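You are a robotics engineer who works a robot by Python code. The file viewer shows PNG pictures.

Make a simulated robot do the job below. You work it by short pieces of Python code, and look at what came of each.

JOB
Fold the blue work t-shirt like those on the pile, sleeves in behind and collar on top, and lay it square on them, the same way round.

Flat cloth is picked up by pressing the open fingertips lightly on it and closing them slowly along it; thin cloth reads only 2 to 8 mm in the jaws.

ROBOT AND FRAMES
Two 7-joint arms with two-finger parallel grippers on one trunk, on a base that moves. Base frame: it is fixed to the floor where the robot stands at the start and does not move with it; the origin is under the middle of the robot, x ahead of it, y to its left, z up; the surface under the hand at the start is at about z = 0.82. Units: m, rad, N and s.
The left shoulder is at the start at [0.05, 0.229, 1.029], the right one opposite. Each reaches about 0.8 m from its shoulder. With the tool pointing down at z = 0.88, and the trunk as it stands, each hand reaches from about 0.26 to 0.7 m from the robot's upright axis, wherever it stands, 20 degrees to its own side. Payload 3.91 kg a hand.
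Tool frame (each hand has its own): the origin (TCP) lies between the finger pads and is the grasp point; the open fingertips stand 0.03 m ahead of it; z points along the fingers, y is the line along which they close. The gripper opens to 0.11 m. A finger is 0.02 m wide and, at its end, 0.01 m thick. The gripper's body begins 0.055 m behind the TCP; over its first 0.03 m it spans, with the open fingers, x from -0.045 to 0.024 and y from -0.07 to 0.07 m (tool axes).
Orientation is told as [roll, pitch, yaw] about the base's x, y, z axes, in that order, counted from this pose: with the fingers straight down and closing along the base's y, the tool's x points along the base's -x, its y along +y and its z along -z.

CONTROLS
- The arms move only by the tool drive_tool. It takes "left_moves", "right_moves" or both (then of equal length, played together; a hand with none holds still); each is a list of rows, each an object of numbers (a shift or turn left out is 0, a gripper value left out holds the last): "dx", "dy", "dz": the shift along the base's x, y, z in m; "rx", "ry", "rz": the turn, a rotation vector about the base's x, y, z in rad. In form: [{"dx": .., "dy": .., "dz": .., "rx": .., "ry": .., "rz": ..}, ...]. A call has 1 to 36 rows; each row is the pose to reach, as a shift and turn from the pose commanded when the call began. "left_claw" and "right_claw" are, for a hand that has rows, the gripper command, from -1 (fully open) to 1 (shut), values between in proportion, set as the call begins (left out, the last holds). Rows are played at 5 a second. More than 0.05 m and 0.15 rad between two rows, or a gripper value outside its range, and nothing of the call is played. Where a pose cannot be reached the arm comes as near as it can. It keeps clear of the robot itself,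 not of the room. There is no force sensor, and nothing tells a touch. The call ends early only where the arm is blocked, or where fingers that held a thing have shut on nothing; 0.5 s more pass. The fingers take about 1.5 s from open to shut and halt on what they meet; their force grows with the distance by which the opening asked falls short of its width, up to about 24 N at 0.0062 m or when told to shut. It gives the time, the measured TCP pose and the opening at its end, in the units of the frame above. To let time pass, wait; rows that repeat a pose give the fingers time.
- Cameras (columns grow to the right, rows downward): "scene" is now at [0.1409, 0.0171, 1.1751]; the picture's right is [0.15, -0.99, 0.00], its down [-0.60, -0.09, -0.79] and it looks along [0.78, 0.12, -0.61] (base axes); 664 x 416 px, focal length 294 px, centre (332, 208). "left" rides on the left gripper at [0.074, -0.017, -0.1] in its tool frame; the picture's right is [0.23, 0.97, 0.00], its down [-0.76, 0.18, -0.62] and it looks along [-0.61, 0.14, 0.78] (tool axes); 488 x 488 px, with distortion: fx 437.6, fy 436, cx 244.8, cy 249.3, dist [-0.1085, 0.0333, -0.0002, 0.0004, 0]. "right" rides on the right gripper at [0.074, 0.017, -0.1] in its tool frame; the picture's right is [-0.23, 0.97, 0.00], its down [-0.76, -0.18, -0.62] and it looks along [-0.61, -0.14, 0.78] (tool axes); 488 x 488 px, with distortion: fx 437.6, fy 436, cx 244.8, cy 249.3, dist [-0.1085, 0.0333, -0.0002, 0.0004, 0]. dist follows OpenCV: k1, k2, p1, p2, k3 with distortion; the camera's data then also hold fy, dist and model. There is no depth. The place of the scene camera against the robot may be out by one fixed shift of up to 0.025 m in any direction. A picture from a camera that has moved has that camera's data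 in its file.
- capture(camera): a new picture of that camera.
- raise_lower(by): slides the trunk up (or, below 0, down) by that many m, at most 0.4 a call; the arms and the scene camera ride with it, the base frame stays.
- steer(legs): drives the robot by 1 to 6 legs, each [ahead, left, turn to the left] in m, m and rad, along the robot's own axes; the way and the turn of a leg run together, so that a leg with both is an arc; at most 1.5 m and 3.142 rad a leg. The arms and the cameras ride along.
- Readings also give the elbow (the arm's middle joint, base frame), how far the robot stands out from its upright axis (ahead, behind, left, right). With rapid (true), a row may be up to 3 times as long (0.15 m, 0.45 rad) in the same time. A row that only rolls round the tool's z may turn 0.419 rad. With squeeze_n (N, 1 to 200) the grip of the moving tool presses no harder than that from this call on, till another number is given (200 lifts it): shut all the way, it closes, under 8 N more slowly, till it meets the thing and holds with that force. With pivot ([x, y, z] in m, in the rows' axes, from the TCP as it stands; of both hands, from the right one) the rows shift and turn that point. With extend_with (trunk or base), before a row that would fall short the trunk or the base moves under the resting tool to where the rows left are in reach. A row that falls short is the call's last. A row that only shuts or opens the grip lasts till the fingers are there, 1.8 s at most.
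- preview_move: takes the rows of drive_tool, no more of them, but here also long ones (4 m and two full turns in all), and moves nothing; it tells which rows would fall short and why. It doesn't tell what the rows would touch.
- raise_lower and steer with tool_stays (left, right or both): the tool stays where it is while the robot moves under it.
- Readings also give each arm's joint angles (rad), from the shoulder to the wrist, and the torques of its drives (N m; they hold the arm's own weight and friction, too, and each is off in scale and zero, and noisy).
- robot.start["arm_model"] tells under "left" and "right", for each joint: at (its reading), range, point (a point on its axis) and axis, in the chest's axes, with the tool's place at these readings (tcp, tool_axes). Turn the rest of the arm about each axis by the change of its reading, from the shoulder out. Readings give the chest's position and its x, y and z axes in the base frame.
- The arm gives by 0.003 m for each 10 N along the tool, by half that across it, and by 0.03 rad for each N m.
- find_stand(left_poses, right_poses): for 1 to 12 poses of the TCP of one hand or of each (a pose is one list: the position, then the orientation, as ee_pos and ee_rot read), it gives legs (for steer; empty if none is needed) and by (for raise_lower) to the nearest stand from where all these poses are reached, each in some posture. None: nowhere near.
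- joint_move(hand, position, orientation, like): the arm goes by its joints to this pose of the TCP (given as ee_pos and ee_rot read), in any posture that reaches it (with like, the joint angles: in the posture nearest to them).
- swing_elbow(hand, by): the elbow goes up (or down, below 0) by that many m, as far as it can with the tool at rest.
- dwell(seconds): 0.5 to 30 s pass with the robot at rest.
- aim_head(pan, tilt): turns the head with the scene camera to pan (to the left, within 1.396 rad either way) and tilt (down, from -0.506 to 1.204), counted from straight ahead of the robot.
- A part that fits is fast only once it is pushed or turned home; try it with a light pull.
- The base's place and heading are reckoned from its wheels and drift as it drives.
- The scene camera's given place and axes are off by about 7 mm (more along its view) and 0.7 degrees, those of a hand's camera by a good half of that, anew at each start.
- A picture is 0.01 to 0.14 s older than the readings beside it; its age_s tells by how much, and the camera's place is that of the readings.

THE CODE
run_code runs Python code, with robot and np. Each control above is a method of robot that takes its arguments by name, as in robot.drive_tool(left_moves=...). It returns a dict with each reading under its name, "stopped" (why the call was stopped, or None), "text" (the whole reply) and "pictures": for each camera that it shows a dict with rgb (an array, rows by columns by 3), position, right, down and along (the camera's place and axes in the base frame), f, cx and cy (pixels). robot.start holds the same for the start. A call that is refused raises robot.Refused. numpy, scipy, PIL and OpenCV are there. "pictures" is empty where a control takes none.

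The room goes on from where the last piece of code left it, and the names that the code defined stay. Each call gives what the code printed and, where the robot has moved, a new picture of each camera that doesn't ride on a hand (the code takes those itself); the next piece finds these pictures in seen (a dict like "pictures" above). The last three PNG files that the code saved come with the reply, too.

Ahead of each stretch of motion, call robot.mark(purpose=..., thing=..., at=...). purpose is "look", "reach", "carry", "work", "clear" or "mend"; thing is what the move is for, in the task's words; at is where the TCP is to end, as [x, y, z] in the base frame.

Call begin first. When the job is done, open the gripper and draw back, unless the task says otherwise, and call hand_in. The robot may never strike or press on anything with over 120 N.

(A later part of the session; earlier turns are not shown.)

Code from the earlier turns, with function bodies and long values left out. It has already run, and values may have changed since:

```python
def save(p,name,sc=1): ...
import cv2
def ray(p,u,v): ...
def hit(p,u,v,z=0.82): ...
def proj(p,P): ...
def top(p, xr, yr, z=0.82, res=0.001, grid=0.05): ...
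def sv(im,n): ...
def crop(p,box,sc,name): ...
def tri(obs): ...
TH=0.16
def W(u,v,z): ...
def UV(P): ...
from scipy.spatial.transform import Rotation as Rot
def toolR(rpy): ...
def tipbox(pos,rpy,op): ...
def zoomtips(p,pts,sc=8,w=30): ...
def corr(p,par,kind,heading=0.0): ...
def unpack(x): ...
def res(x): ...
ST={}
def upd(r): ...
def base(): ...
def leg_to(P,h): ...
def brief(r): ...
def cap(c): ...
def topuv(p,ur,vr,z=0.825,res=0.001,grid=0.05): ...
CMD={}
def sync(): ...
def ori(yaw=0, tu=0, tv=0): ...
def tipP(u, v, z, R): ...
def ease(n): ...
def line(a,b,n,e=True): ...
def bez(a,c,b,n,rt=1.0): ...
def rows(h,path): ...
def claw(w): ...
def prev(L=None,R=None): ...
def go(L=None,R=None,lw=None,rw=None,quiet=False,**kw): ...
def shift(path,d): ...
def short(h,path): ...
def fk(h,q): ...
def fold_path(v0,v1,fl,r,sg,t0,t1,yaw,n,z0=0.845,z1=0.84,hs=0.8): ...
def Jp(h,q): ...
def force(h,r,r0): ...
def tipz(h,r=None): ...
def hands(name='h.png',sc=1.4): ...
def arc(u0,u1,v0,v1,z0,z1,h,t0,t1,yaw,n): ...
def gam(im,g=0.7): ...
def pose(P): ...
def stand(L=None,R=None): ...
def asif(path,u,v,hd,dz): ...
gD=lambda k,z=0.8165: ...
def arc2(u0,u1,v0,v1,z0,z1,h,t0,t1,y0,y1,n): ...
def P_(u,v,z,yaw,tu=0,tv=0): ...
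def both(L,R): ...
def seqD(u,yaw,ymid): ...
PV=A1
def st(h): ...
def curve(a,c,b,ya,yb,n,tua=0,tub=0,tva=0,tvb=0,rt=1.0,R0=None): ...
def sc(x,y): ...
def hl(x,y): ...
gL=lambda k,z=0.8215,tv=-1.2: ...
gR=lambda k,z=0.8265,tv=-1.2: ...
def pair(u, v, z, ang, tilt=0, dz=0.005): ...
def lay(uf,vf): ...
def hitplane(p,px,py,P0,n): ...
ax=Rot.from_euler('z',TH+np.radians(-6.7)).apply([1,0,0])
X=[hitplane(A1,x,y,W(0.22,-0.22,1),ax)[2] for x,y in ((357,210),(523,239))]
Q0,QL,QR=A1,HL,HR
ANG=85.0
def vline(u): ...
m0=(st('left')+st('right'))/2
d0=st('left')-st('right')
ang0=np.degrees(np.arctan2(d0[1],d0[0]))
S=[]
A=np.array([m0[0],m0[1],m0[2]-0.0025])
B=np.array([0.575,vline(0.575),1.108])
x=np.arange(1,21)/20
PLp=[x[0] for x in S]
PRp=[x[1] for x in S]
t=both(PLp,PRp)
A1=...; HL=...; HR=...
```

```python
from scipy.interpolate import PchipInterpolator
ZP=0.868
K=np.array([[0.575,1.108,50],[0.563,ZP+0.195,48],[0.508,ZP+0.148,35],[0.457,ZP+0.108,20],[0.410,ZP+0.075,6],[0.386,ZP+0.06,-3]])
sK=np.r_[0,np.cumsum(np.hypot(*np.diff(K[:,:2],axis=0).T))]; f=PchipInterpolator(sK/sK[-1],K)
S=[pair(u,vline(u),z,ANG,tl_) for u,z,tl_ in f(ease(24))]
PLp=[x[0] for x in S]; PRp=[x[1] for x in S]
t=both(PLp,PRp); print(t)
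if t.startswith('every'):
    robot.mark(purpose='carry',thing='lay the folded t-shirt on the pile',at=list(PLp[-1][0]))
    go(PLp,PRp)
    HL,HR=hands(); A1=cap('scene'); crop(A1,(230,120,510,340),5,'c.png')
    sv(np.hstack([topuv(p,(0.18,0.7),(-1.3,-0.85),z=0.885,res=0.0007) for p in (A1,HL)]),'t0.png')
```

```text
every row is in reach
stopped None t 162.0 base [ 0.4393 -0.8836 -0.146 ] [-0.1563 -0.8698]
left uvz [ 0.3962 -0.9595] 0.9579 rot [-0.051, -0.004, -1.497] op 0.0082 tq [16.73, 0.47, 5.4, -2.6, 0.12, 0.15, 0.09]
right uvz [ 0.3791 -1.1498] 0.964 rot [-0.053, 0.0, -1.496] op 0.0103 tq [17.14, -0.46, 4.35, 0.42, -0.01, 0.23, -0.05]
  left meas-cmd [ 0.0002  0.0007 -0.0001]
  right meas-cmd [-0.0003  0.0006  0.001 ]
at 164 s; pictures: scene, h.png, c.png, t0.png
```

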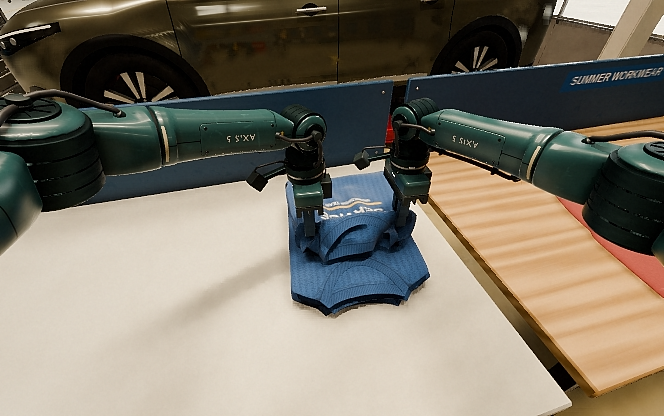

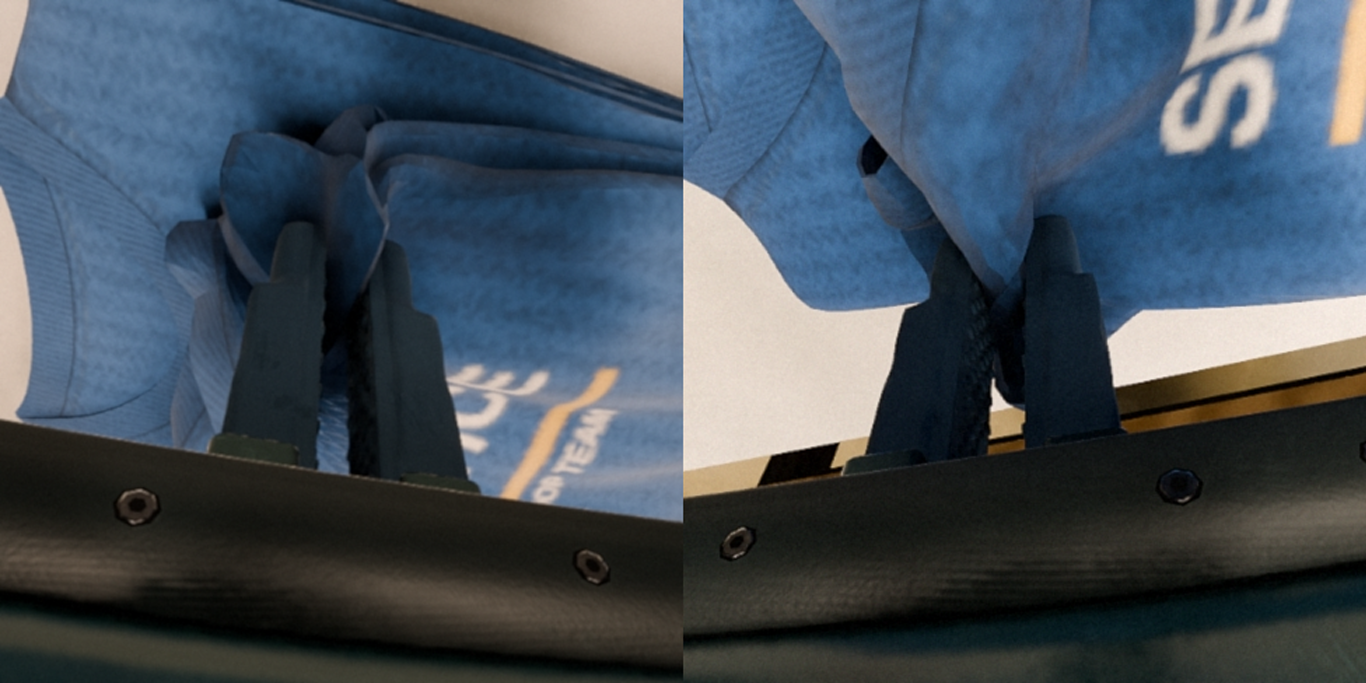

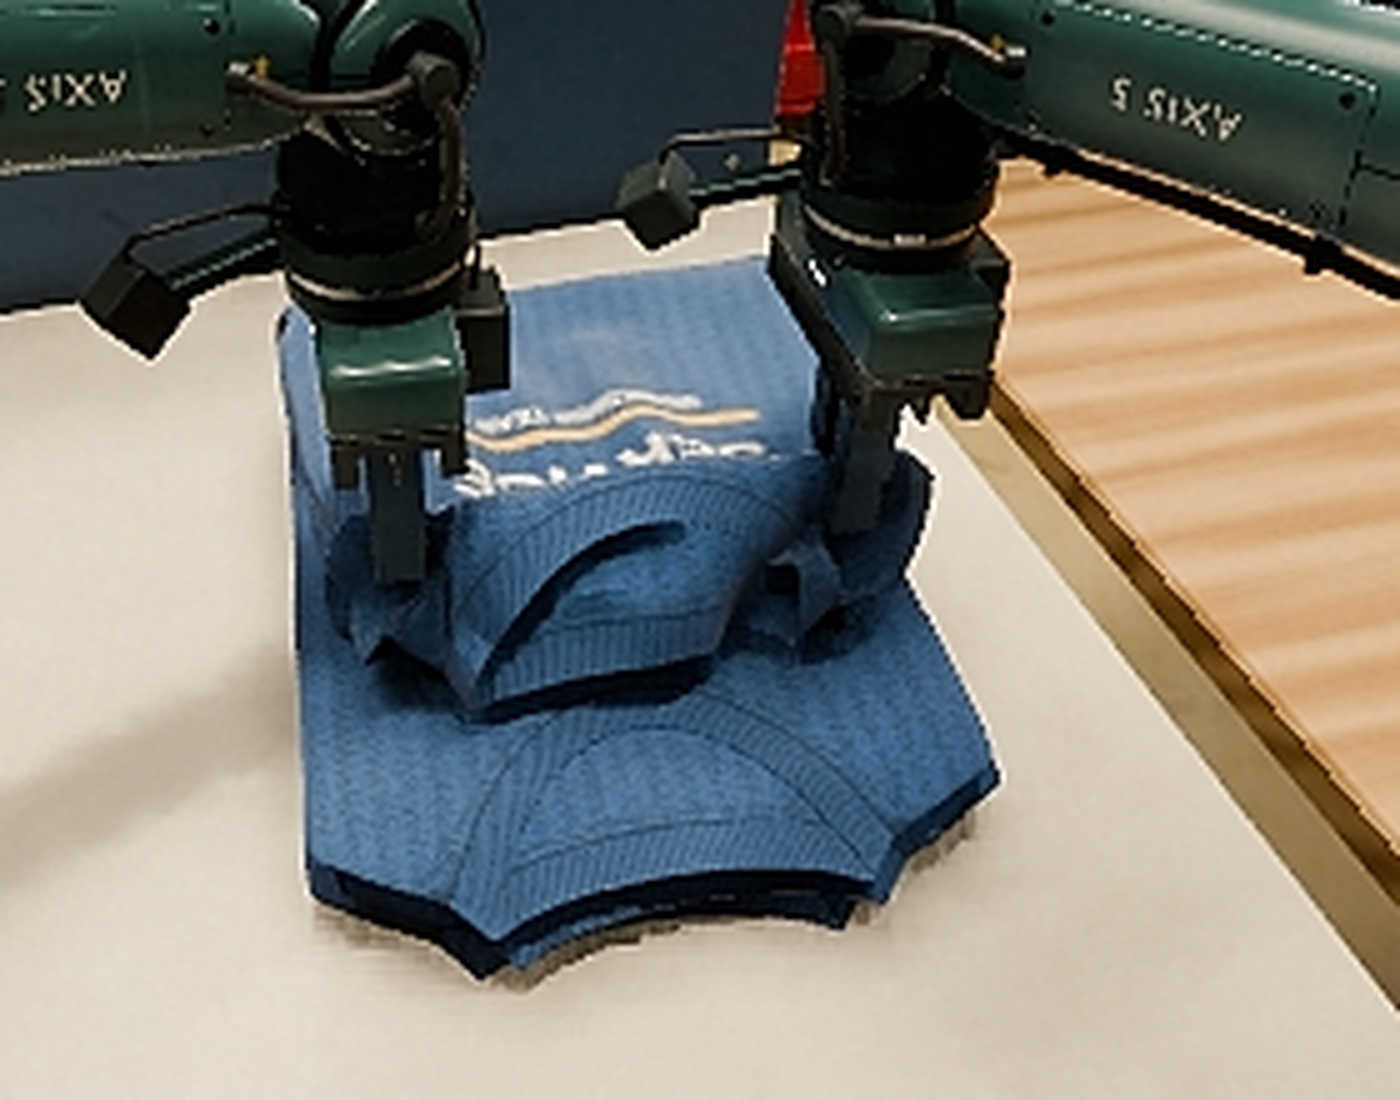

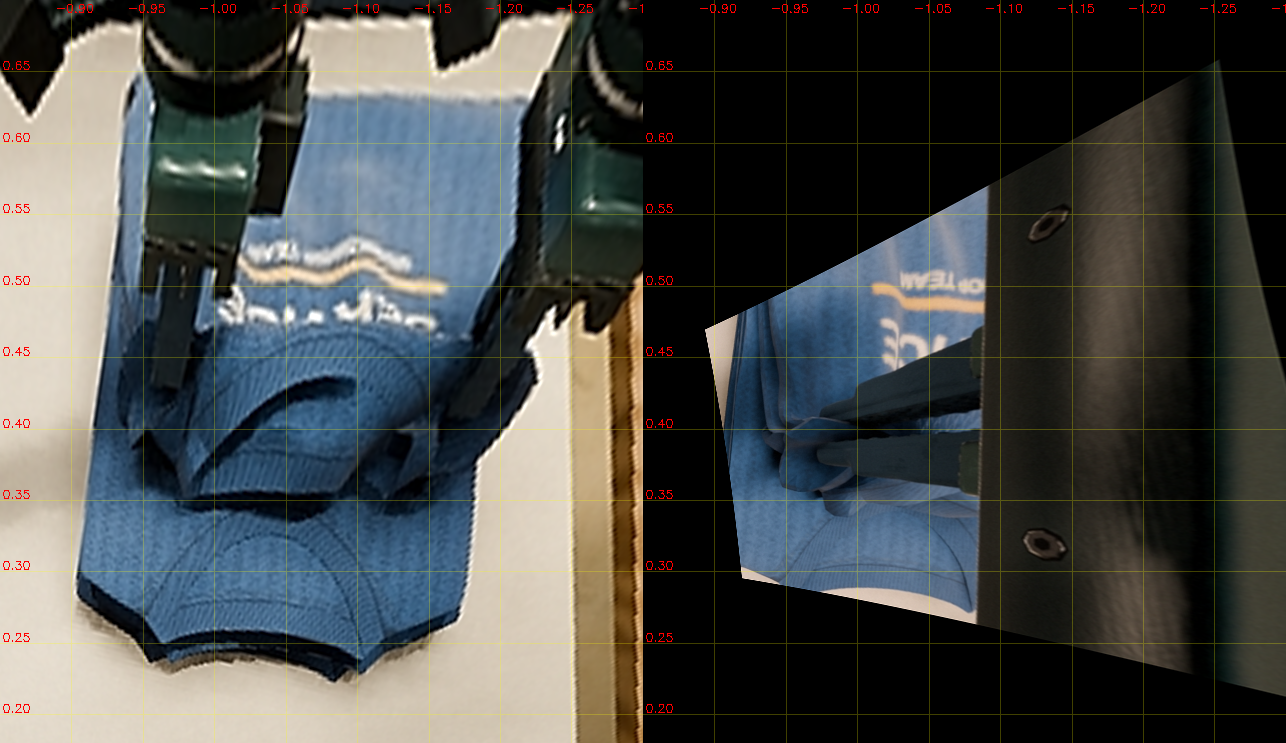

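```python
K=np.array([[0.386,0.928,-3],[0.388,0.943,-6],[0.394,0.948,-8],[0.400,0.935,-8],[0.408,0.918,-5],[0.420,0.894,0]])
sK=np.r_[0,np.cumsum(np.hypot(*np.diff(K[:,:2],axis=0).T))]; f=PchipInterpolator(sK/sK[-1],K)
def mk(K,n):
    sK=np.r_[0,np.cumsum(np.hypot(*np.diff(K[:,:2],axis=0).T))]; f=PchipInterpolator(sK/sK[-1],K)
    S=[pair(u,vline(u),z,ANG,tl_) for u,z,tl_ in f(ease(n))]
    return [x[0] for x in S],[x[1] for x in S]
PLp,PRp=mk(K,12)
t=both(PLp,PRp); print(t)
if not t.startswith('every'):
    K[:,2]=[-3,-3,-2,0,3,6]; PLp,PRp=mk(K,12); t=both(PLp,PRp); print(t)
if t.startswith('every'):
    ref=dict(ST)
    r=go(PLp,PRp)
    HL,HR=hands(); A1=cap('scene'); crop(A1,(230,120,510,340),5,'c.png')
```

```text
every row is in reach
stopped None t 167.3 base [ 0.4393 -0.8836 -0.146 ] [-0.1563 -0.8698]
left uvz [ 0.4264 -0.9631] 0.93 rot [-0.002, -0.011, -1.503] op 0.0086 tq [13.62, 1.75, 2.29, -2.48, -0.43, -0.07, 0.19]
right uvz [ 0.4098 -1.1516] 0.9354 rot [-0.002, -0.002, -1.497] op 0.0103 tq [13.28, -0.14, 1.53, 0.38, -0.3, -0.6, -0.03]
  left meas-cmd [-0.0019 -0.0005  0.006 ]
  right meas-cmd [-0.0022  0.0013  0.0064]
at 168 s; pictures: scene, h.png, c.png
```

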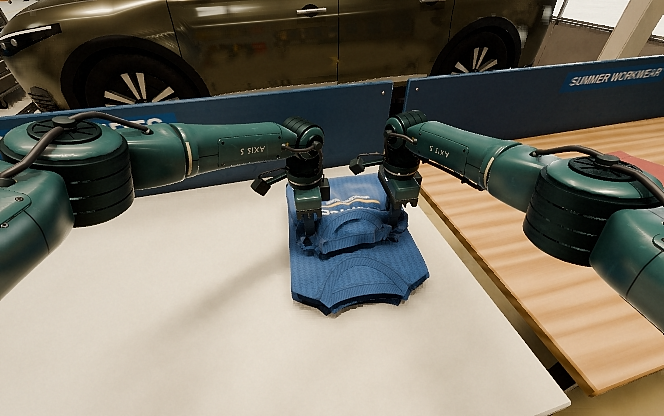

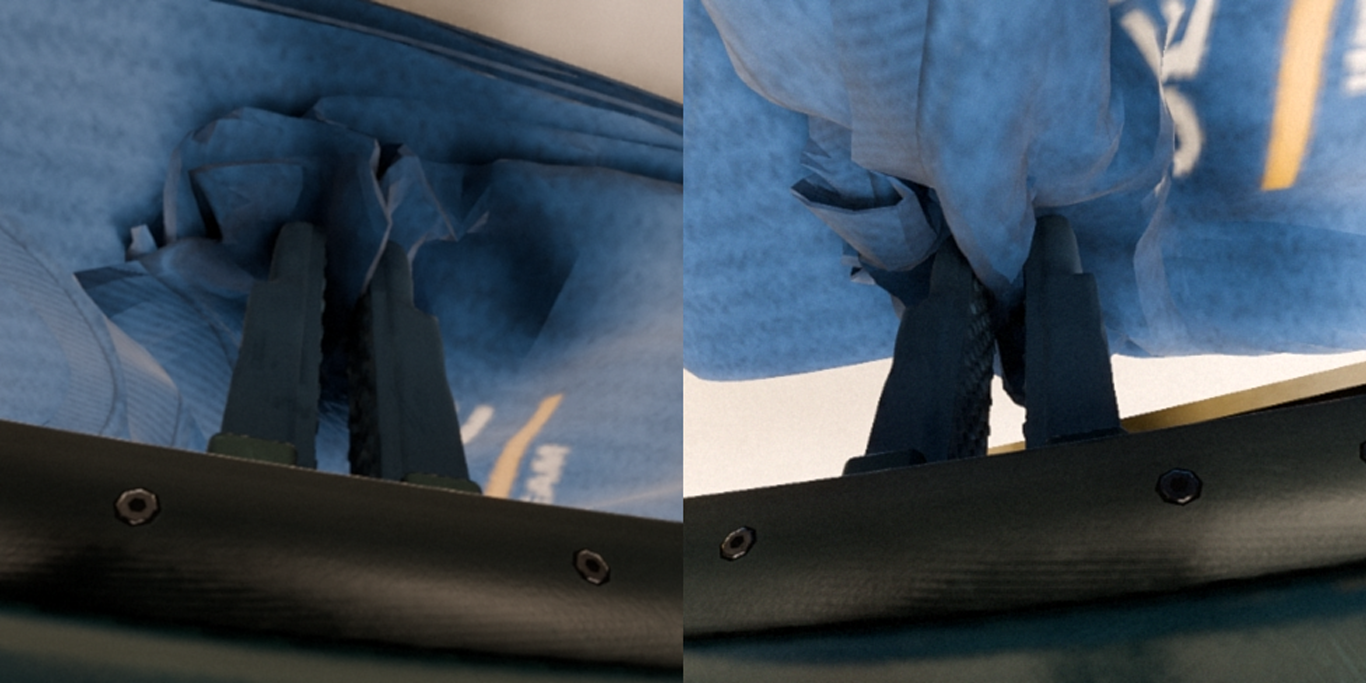

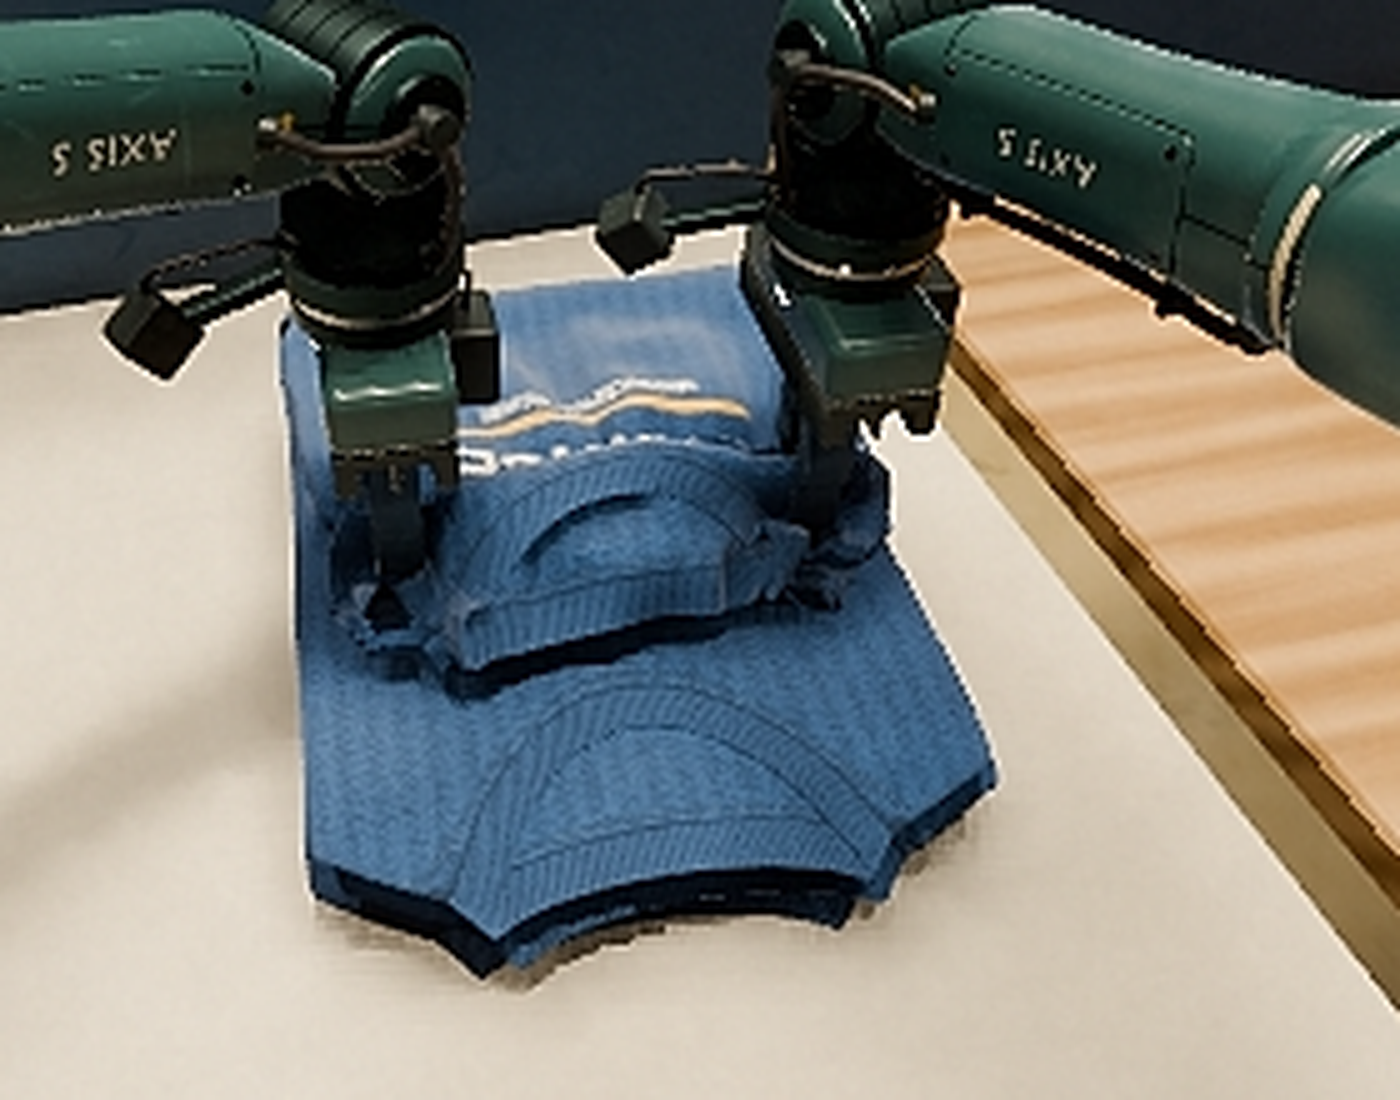

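```python
for h in('left','right'): print(h,force(h,r,ref),tipz(h))
a=gam(HL['rgb'],0.65)[30:300,20:380]; b=gam(HR['rgb'],0.8)[20:290,20:380]
sv(cv2.resize(np.vstack([a,b]),None,fx=3,fy=3,interpolation=cv2.INTER_CUBIC),'h.png')
crop(A1,(285,195,420,275),10,'c.png')
# pile: print's bar ends, seen by the head from two stands and by the left hand
for n,o_ in dict(L=[(QL,588/1.4,181/1.4),(Q0,230+405/5-.5,100+610/5-.5)],R=[(QL,508/1.4,355/1.4),(Q0,230+745/5-.5,100+572/5-.5)]).items():
    X,e=tri(o_); print(n,UV(X),X[2],e)
```

```text
left [-0.585  -2.1671  6.9966] 0.900001874978049
right [-3.8957 -0.1594  9.396 ] 0.90540011999984
L [ 0.4652 -0.9736] 0.8888795228327322 [array([0.3, 2. ]), array([-0.6,  0.5])]
R [ 0.4606 -1.139 ] 0.8775159256230614 [array([0.6, 2.3]), array([-0.7,  0.9])]
at 168 s; pictures: h.png, c.png
```

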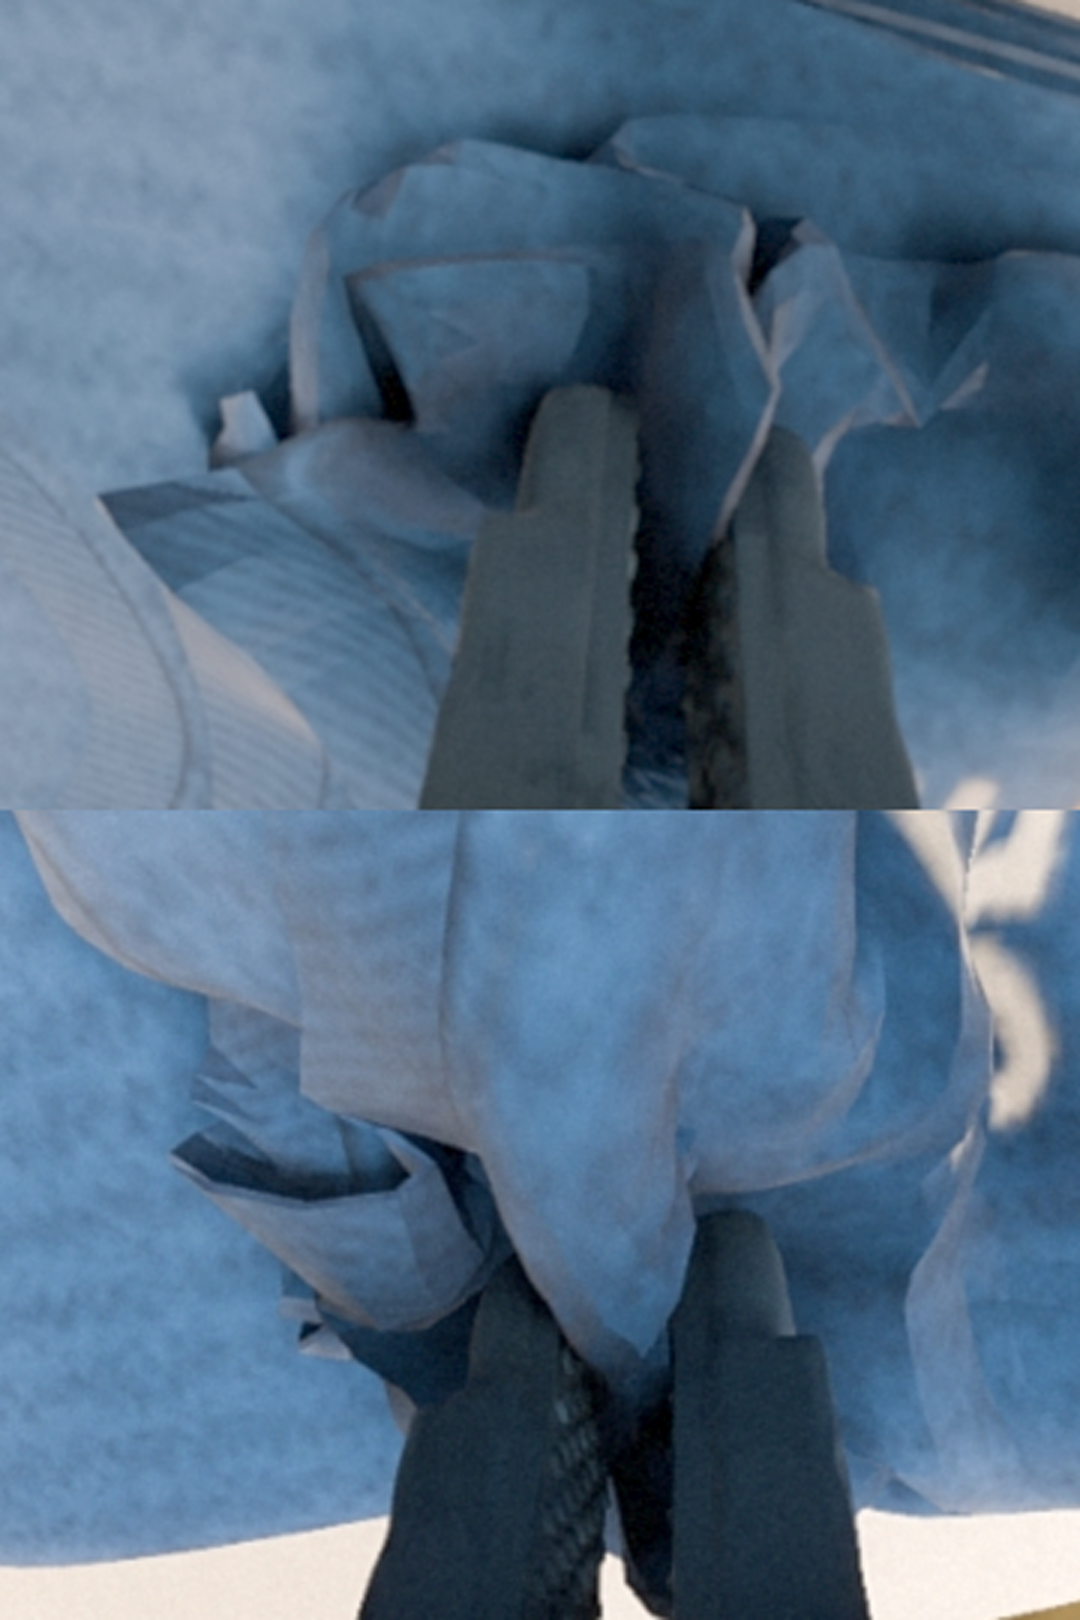

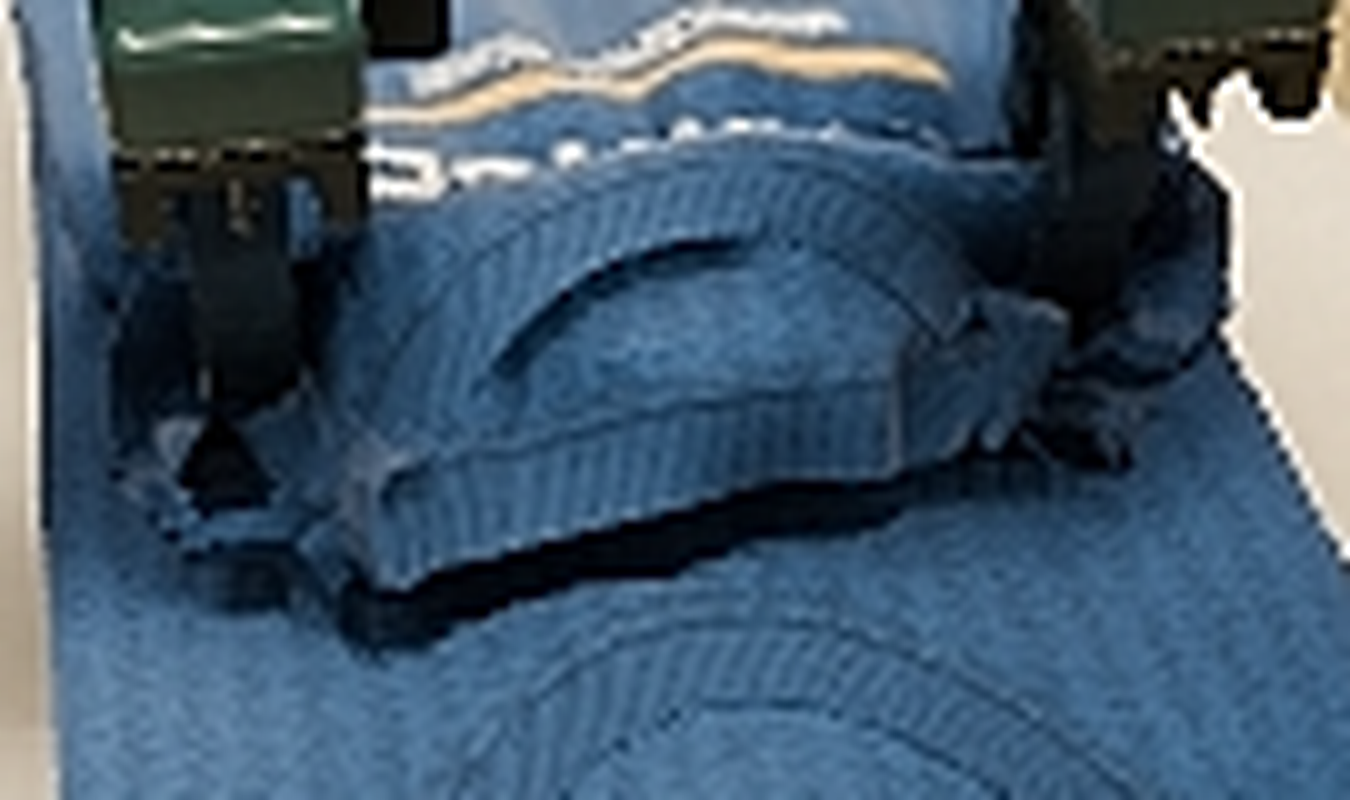

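```python
def vline(u): return -1.040+(u-0.285)*(-0.0875)
a=pair(0.419,-1.057,0.907,ANG,0); b=pair(0.368,vline(0.368),0.908,ANG,0)
PLp=[a[0]]+line(a[0],b[0],9); PRp=[a[1]]+line(a[1],b[1],9)
go(PLp,PRp)
HL,HR=hands(); A1=cap('scene'); crop(A1,(230,120,510,340),5,'c.png')
sv(np.hstack([topuv(p,(0.18,0.7),(-1.3,-0.85),z=0.90,res=0.0007) for p in (A1,HL)]),'t0.png')
```

```text
stopped None t 170.9 base [ 0.4393 -0.8836 -0.146 ] [-0.1563 -0.8698]
left uvz [ 0.377  -0.9517] 0.9388 rot [0.005, 0.002, -1.501] op 0.008 tq [15.16, 0.5, 5.63, -1.75, 0.33, 0.38, 0.09]
right uvz [ 0.3593 -1.1419] 0.9439 rot [0.0, -0.004, -1.495] op 0.0101 tq [16.79, -0.08, 4.91, 0.73, 0.05, 0.25, -0.01]
  left meas-cmd [0.0006 0.0005 0.0008]
  right meas-cmd [-0.0005  0.0004  0.0009]
at 171 s; pictures: scene, h.png, c.png, t0.png
```

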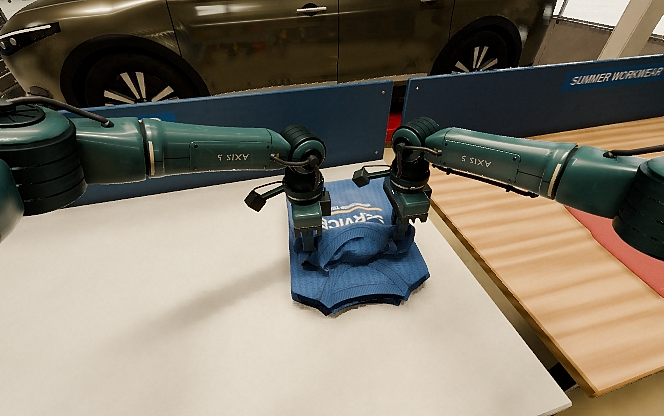

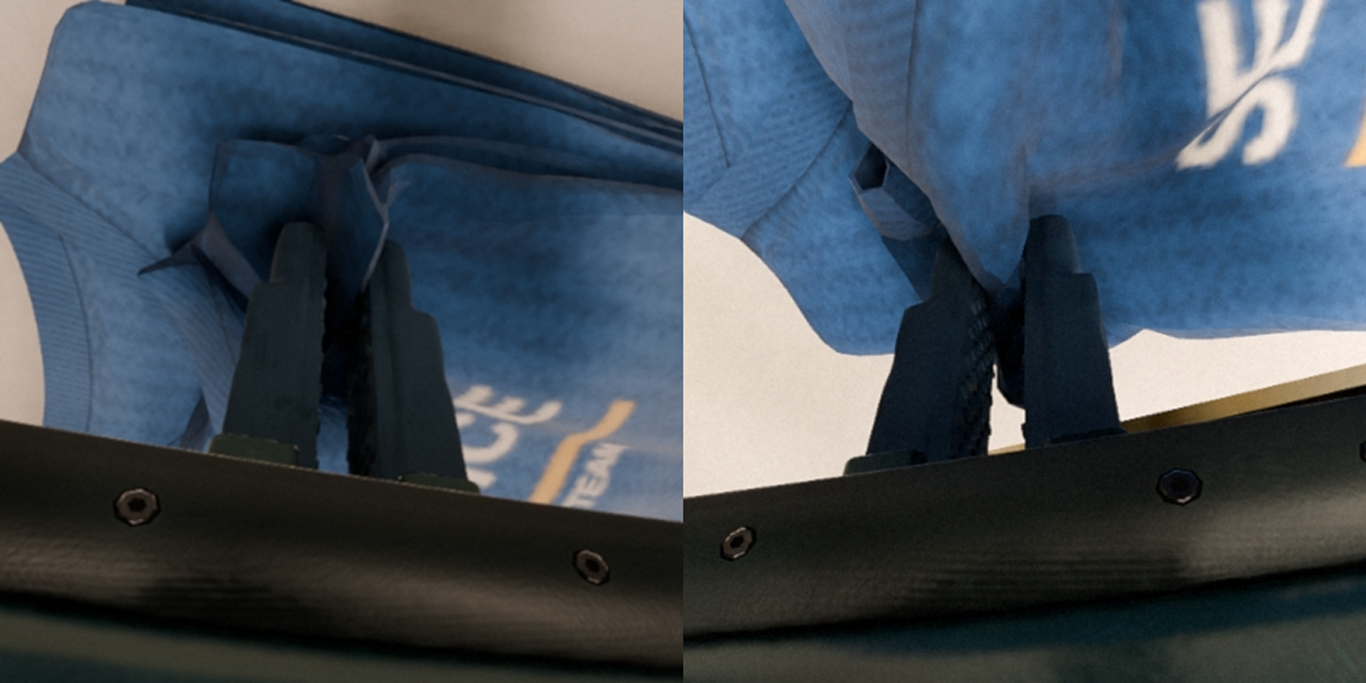

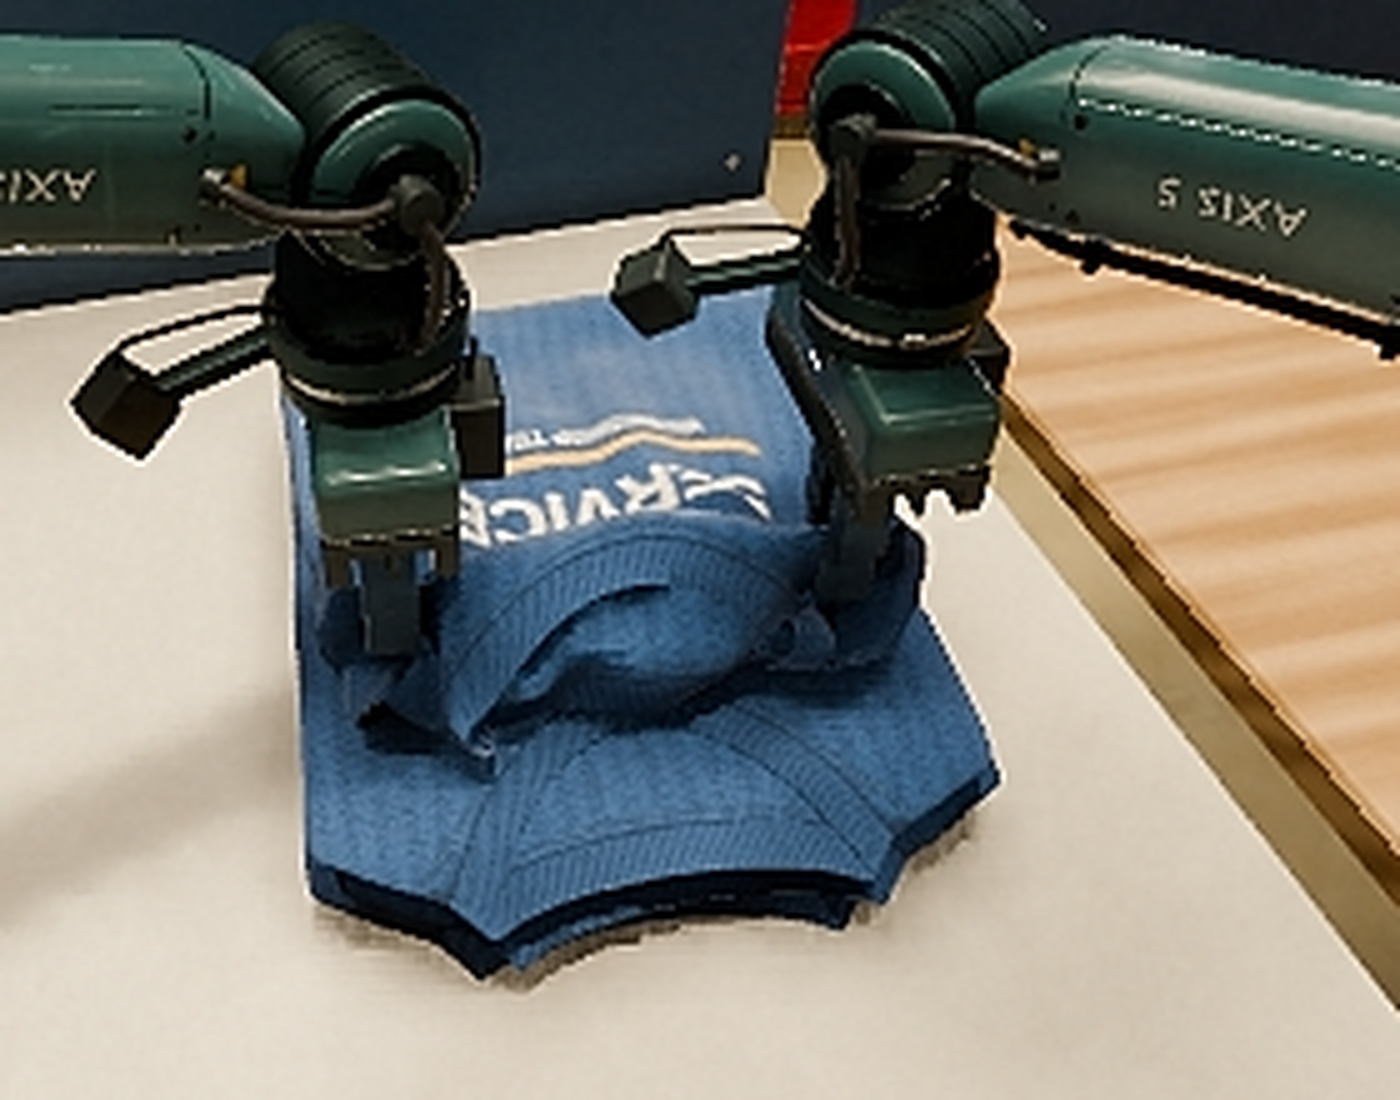

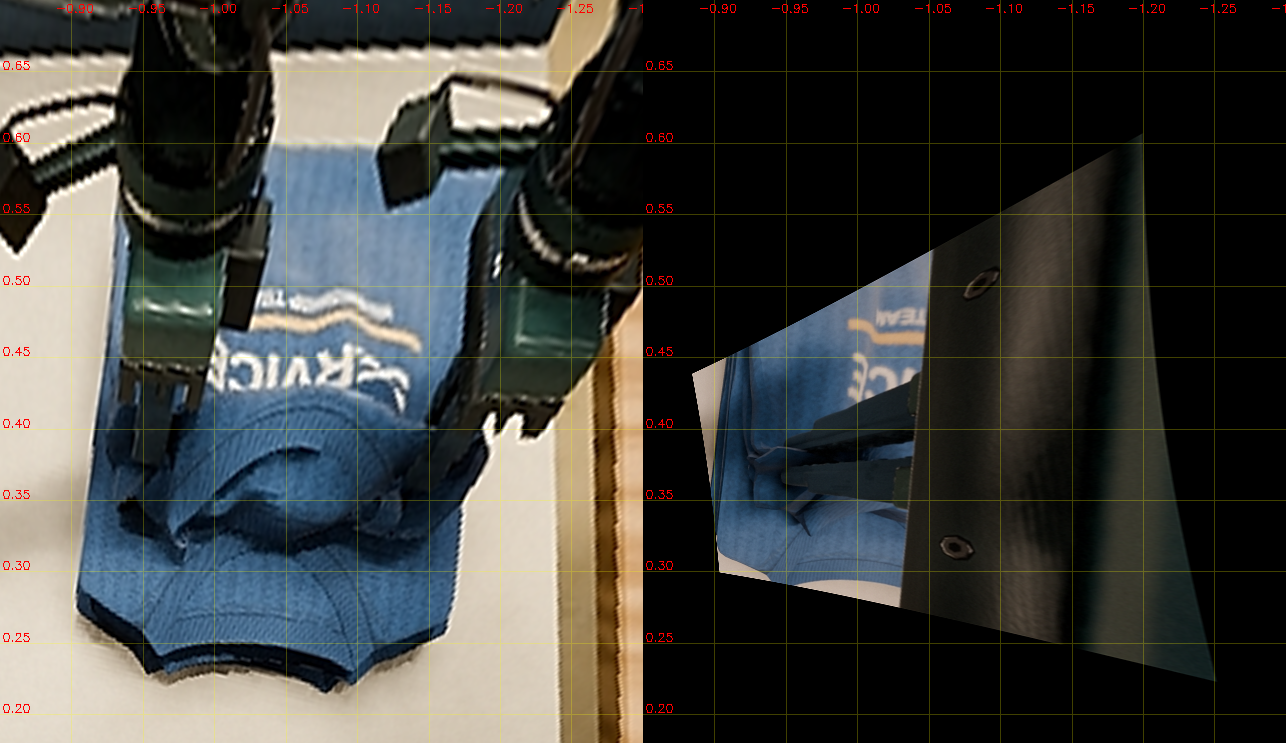

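```python
robot.mark(purpose='mend',thing='free the curled hem and collar of the t-shirt',at=list(pair(0.412,vline(0.412),0.899,ANG)[0][0]))
K=np.array([[0.368,0.908,0],[0.379,0.938,-3],[0.392,0.960,-6],[0.396,0.958,-7]])
PLp,PRp=mk(K,7); print(both(PLp,PRp)); go(PLp,PRp,quiet=True)
hands('h1.png'); ref=dict(ST)
K=np.array([[0.396,0.958,-7],[0.396,0.94,-7],[0.403,0.918,-4],[0.412,0.899,0]])
PLp,PRp=mk(K,8); print(both(PLp,PRp)); r=go(PLp,PRp)
for h in('left','right'): print(h,force(h,r,ref),tipz(h))
HL,HR=hands(); A1=cap('scene'); crop(A1,(270,170,450,320),8,'c.png')
```

```text
every row is in reach
every row is in reach
stopped None t 176.2 base [ 0.4393 -0.8836 -0.146 ] [-0.1563 -0.8698]
left uvz [ 0.4183 -0.956 ] 0.9327 rot [0.002, -0.004, -1.503] op 0.0082 tq [14.34, 2.54, 3.13, -2.59, -0.54, 0.0, 0.18]
right uvz [ 0.4015 -1.1457] 0.9386 rot [0.002, 0.005, -1.497] op 0.0103 tq [14.17, -0.64, 2.47, -0.38, -0.36, -0.48, -0.1]
  left meas-cmd [-0.002  -0.0003  0.0037]
  right meas-cmd [-0.0022  0.0002  0.0046]
left [-2.1358 -1.3372  8.1391] 0.90270029999918
right [-4.3171 -1.8269  8.3547] 0.9086004349984488
at 178 s; pictures: scene, h1.png, h.png, c.png
```

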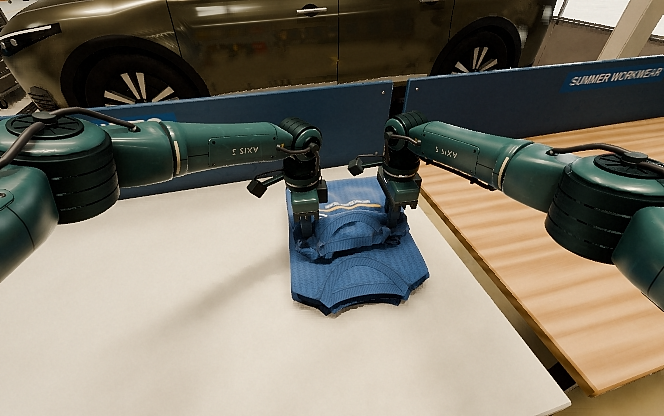

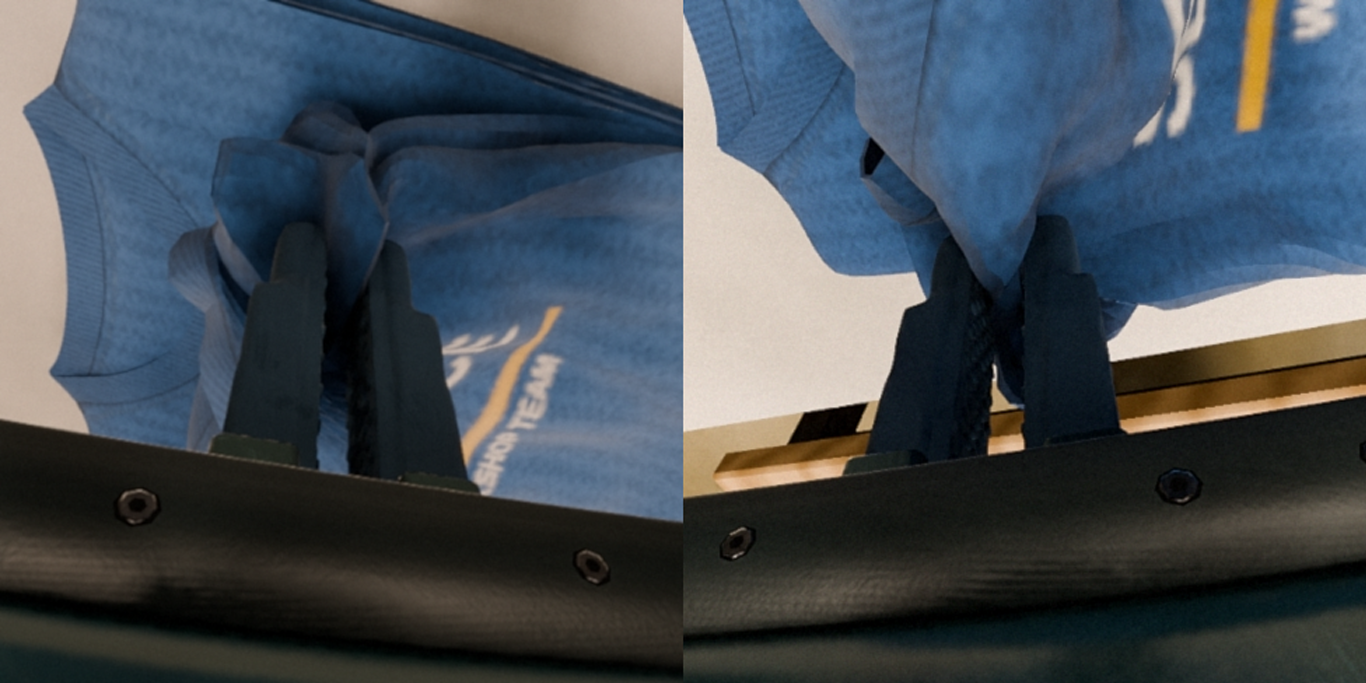

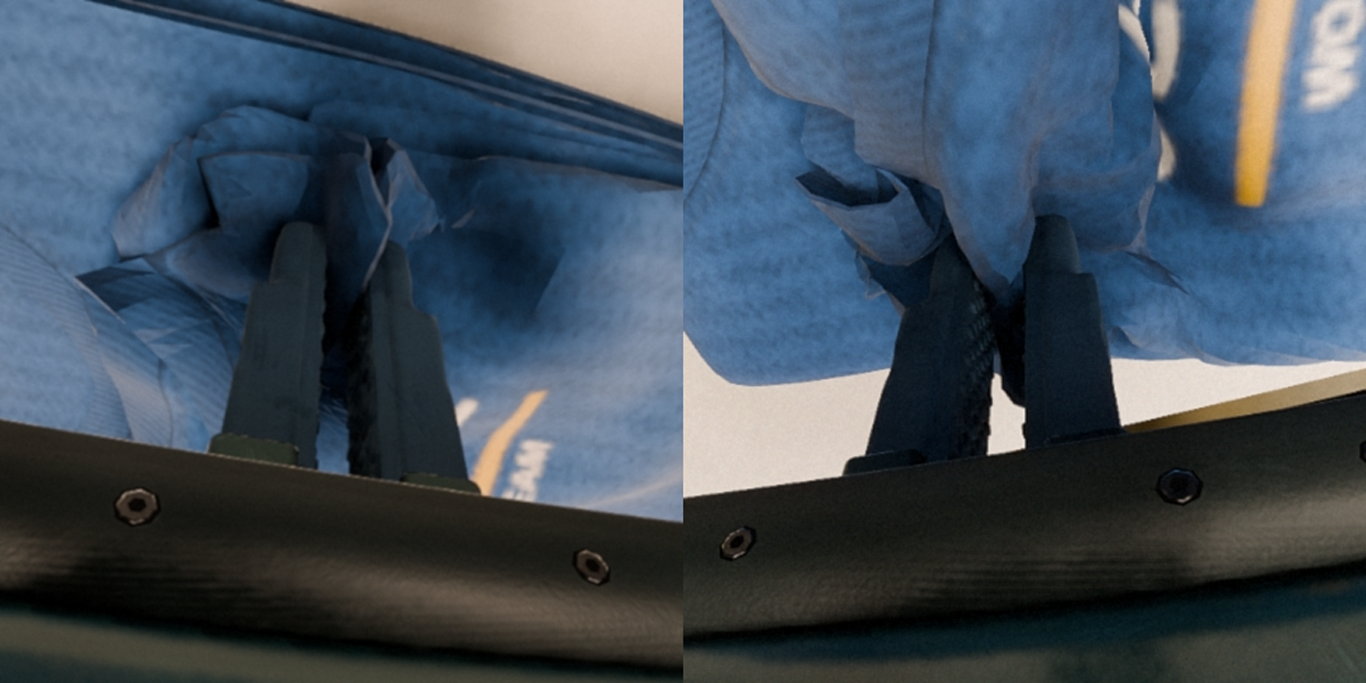

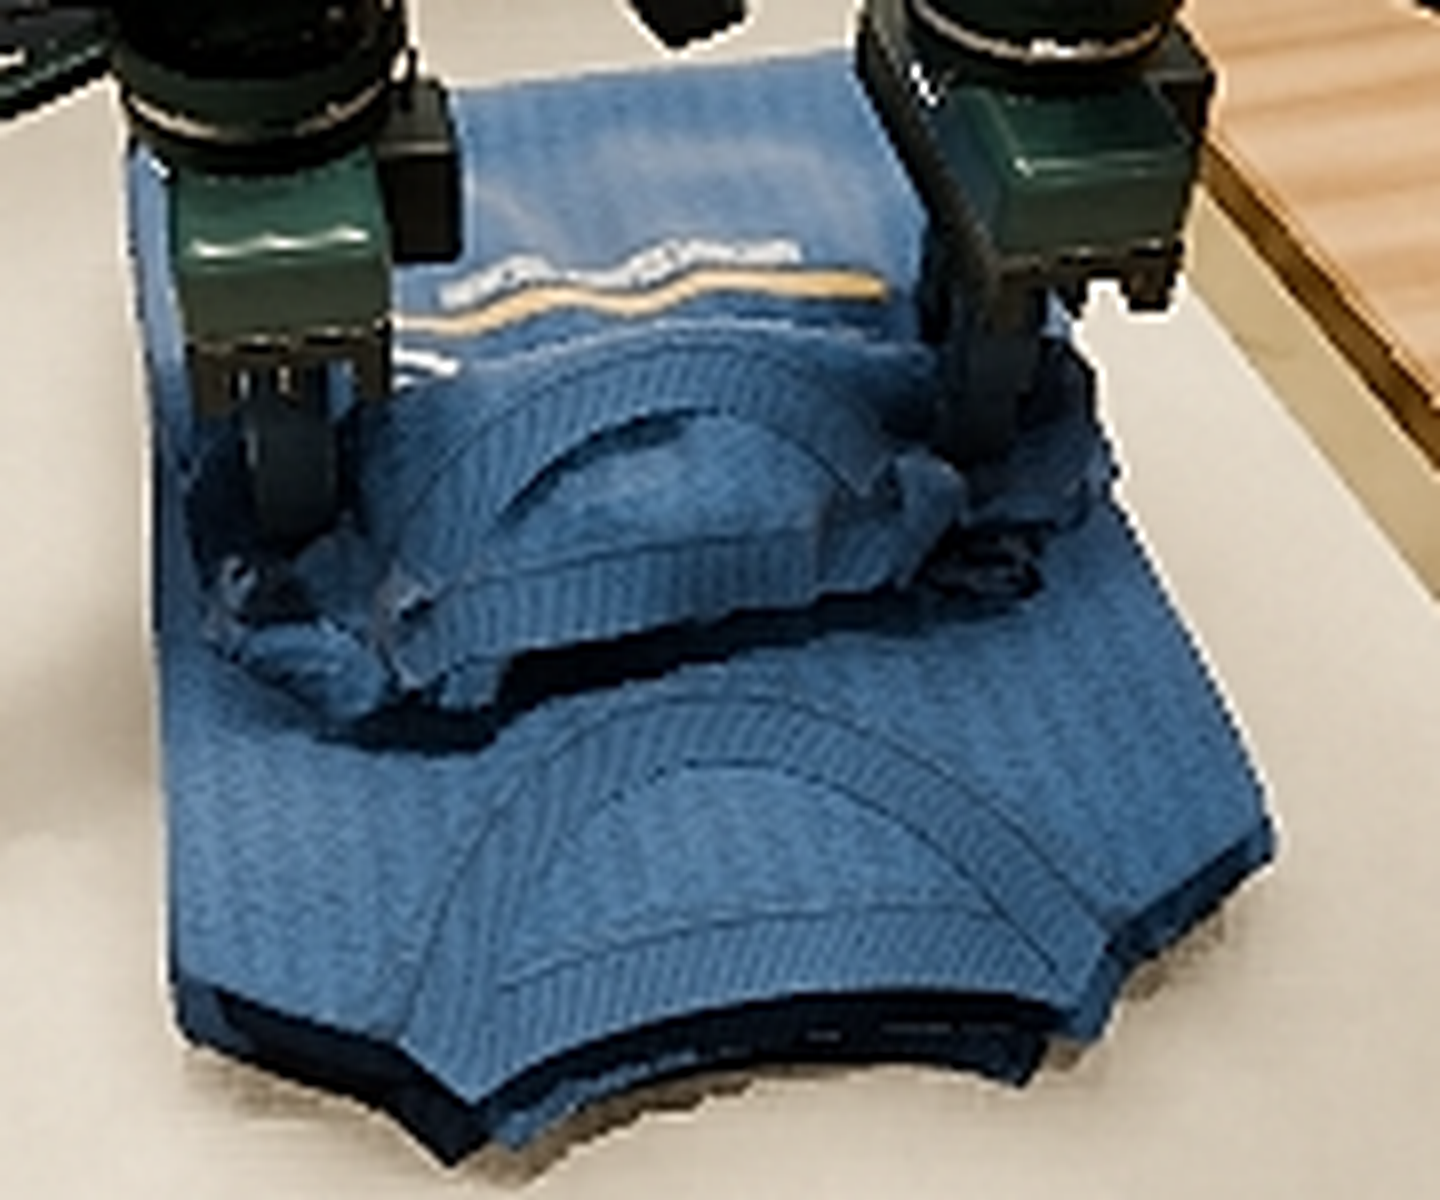

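```python
robot.mark(purpose='carry',thing='spread the collar end of the t-shirt on the pile',at=list(pair(0.345,vline(0.345),0.895,ANG)[0][0]))
def step(u,z,w,n=3,dz=0.006):
    a=pair(u,vline(u),z,ANG,0,dz)
    r=go(line(CMD['left'],a[0],n,False),line(CMD['right'],a[1],n,False),lw=w,rw=w,quiet=True)
    print(u,[(force(h,r,ref).round(1),round(tipz(h),4),r[h+'_opening']) for h in('left','right')])
step(0.398,0.8995,0.03)
HL,HR=hands(); A1=cap('scene'); crop(A1,(270,170,450,320),8,'c.png')
```

```text
0.398 [(array([-1.3,  2.2,  3.9]), np.float64(0.9004), 0.0302), (array([-1.3, -1.7,  2.7]), np.float64(0.9056), 0.0302)]
at 182 s; pictures: scene, h.png, c.png
```

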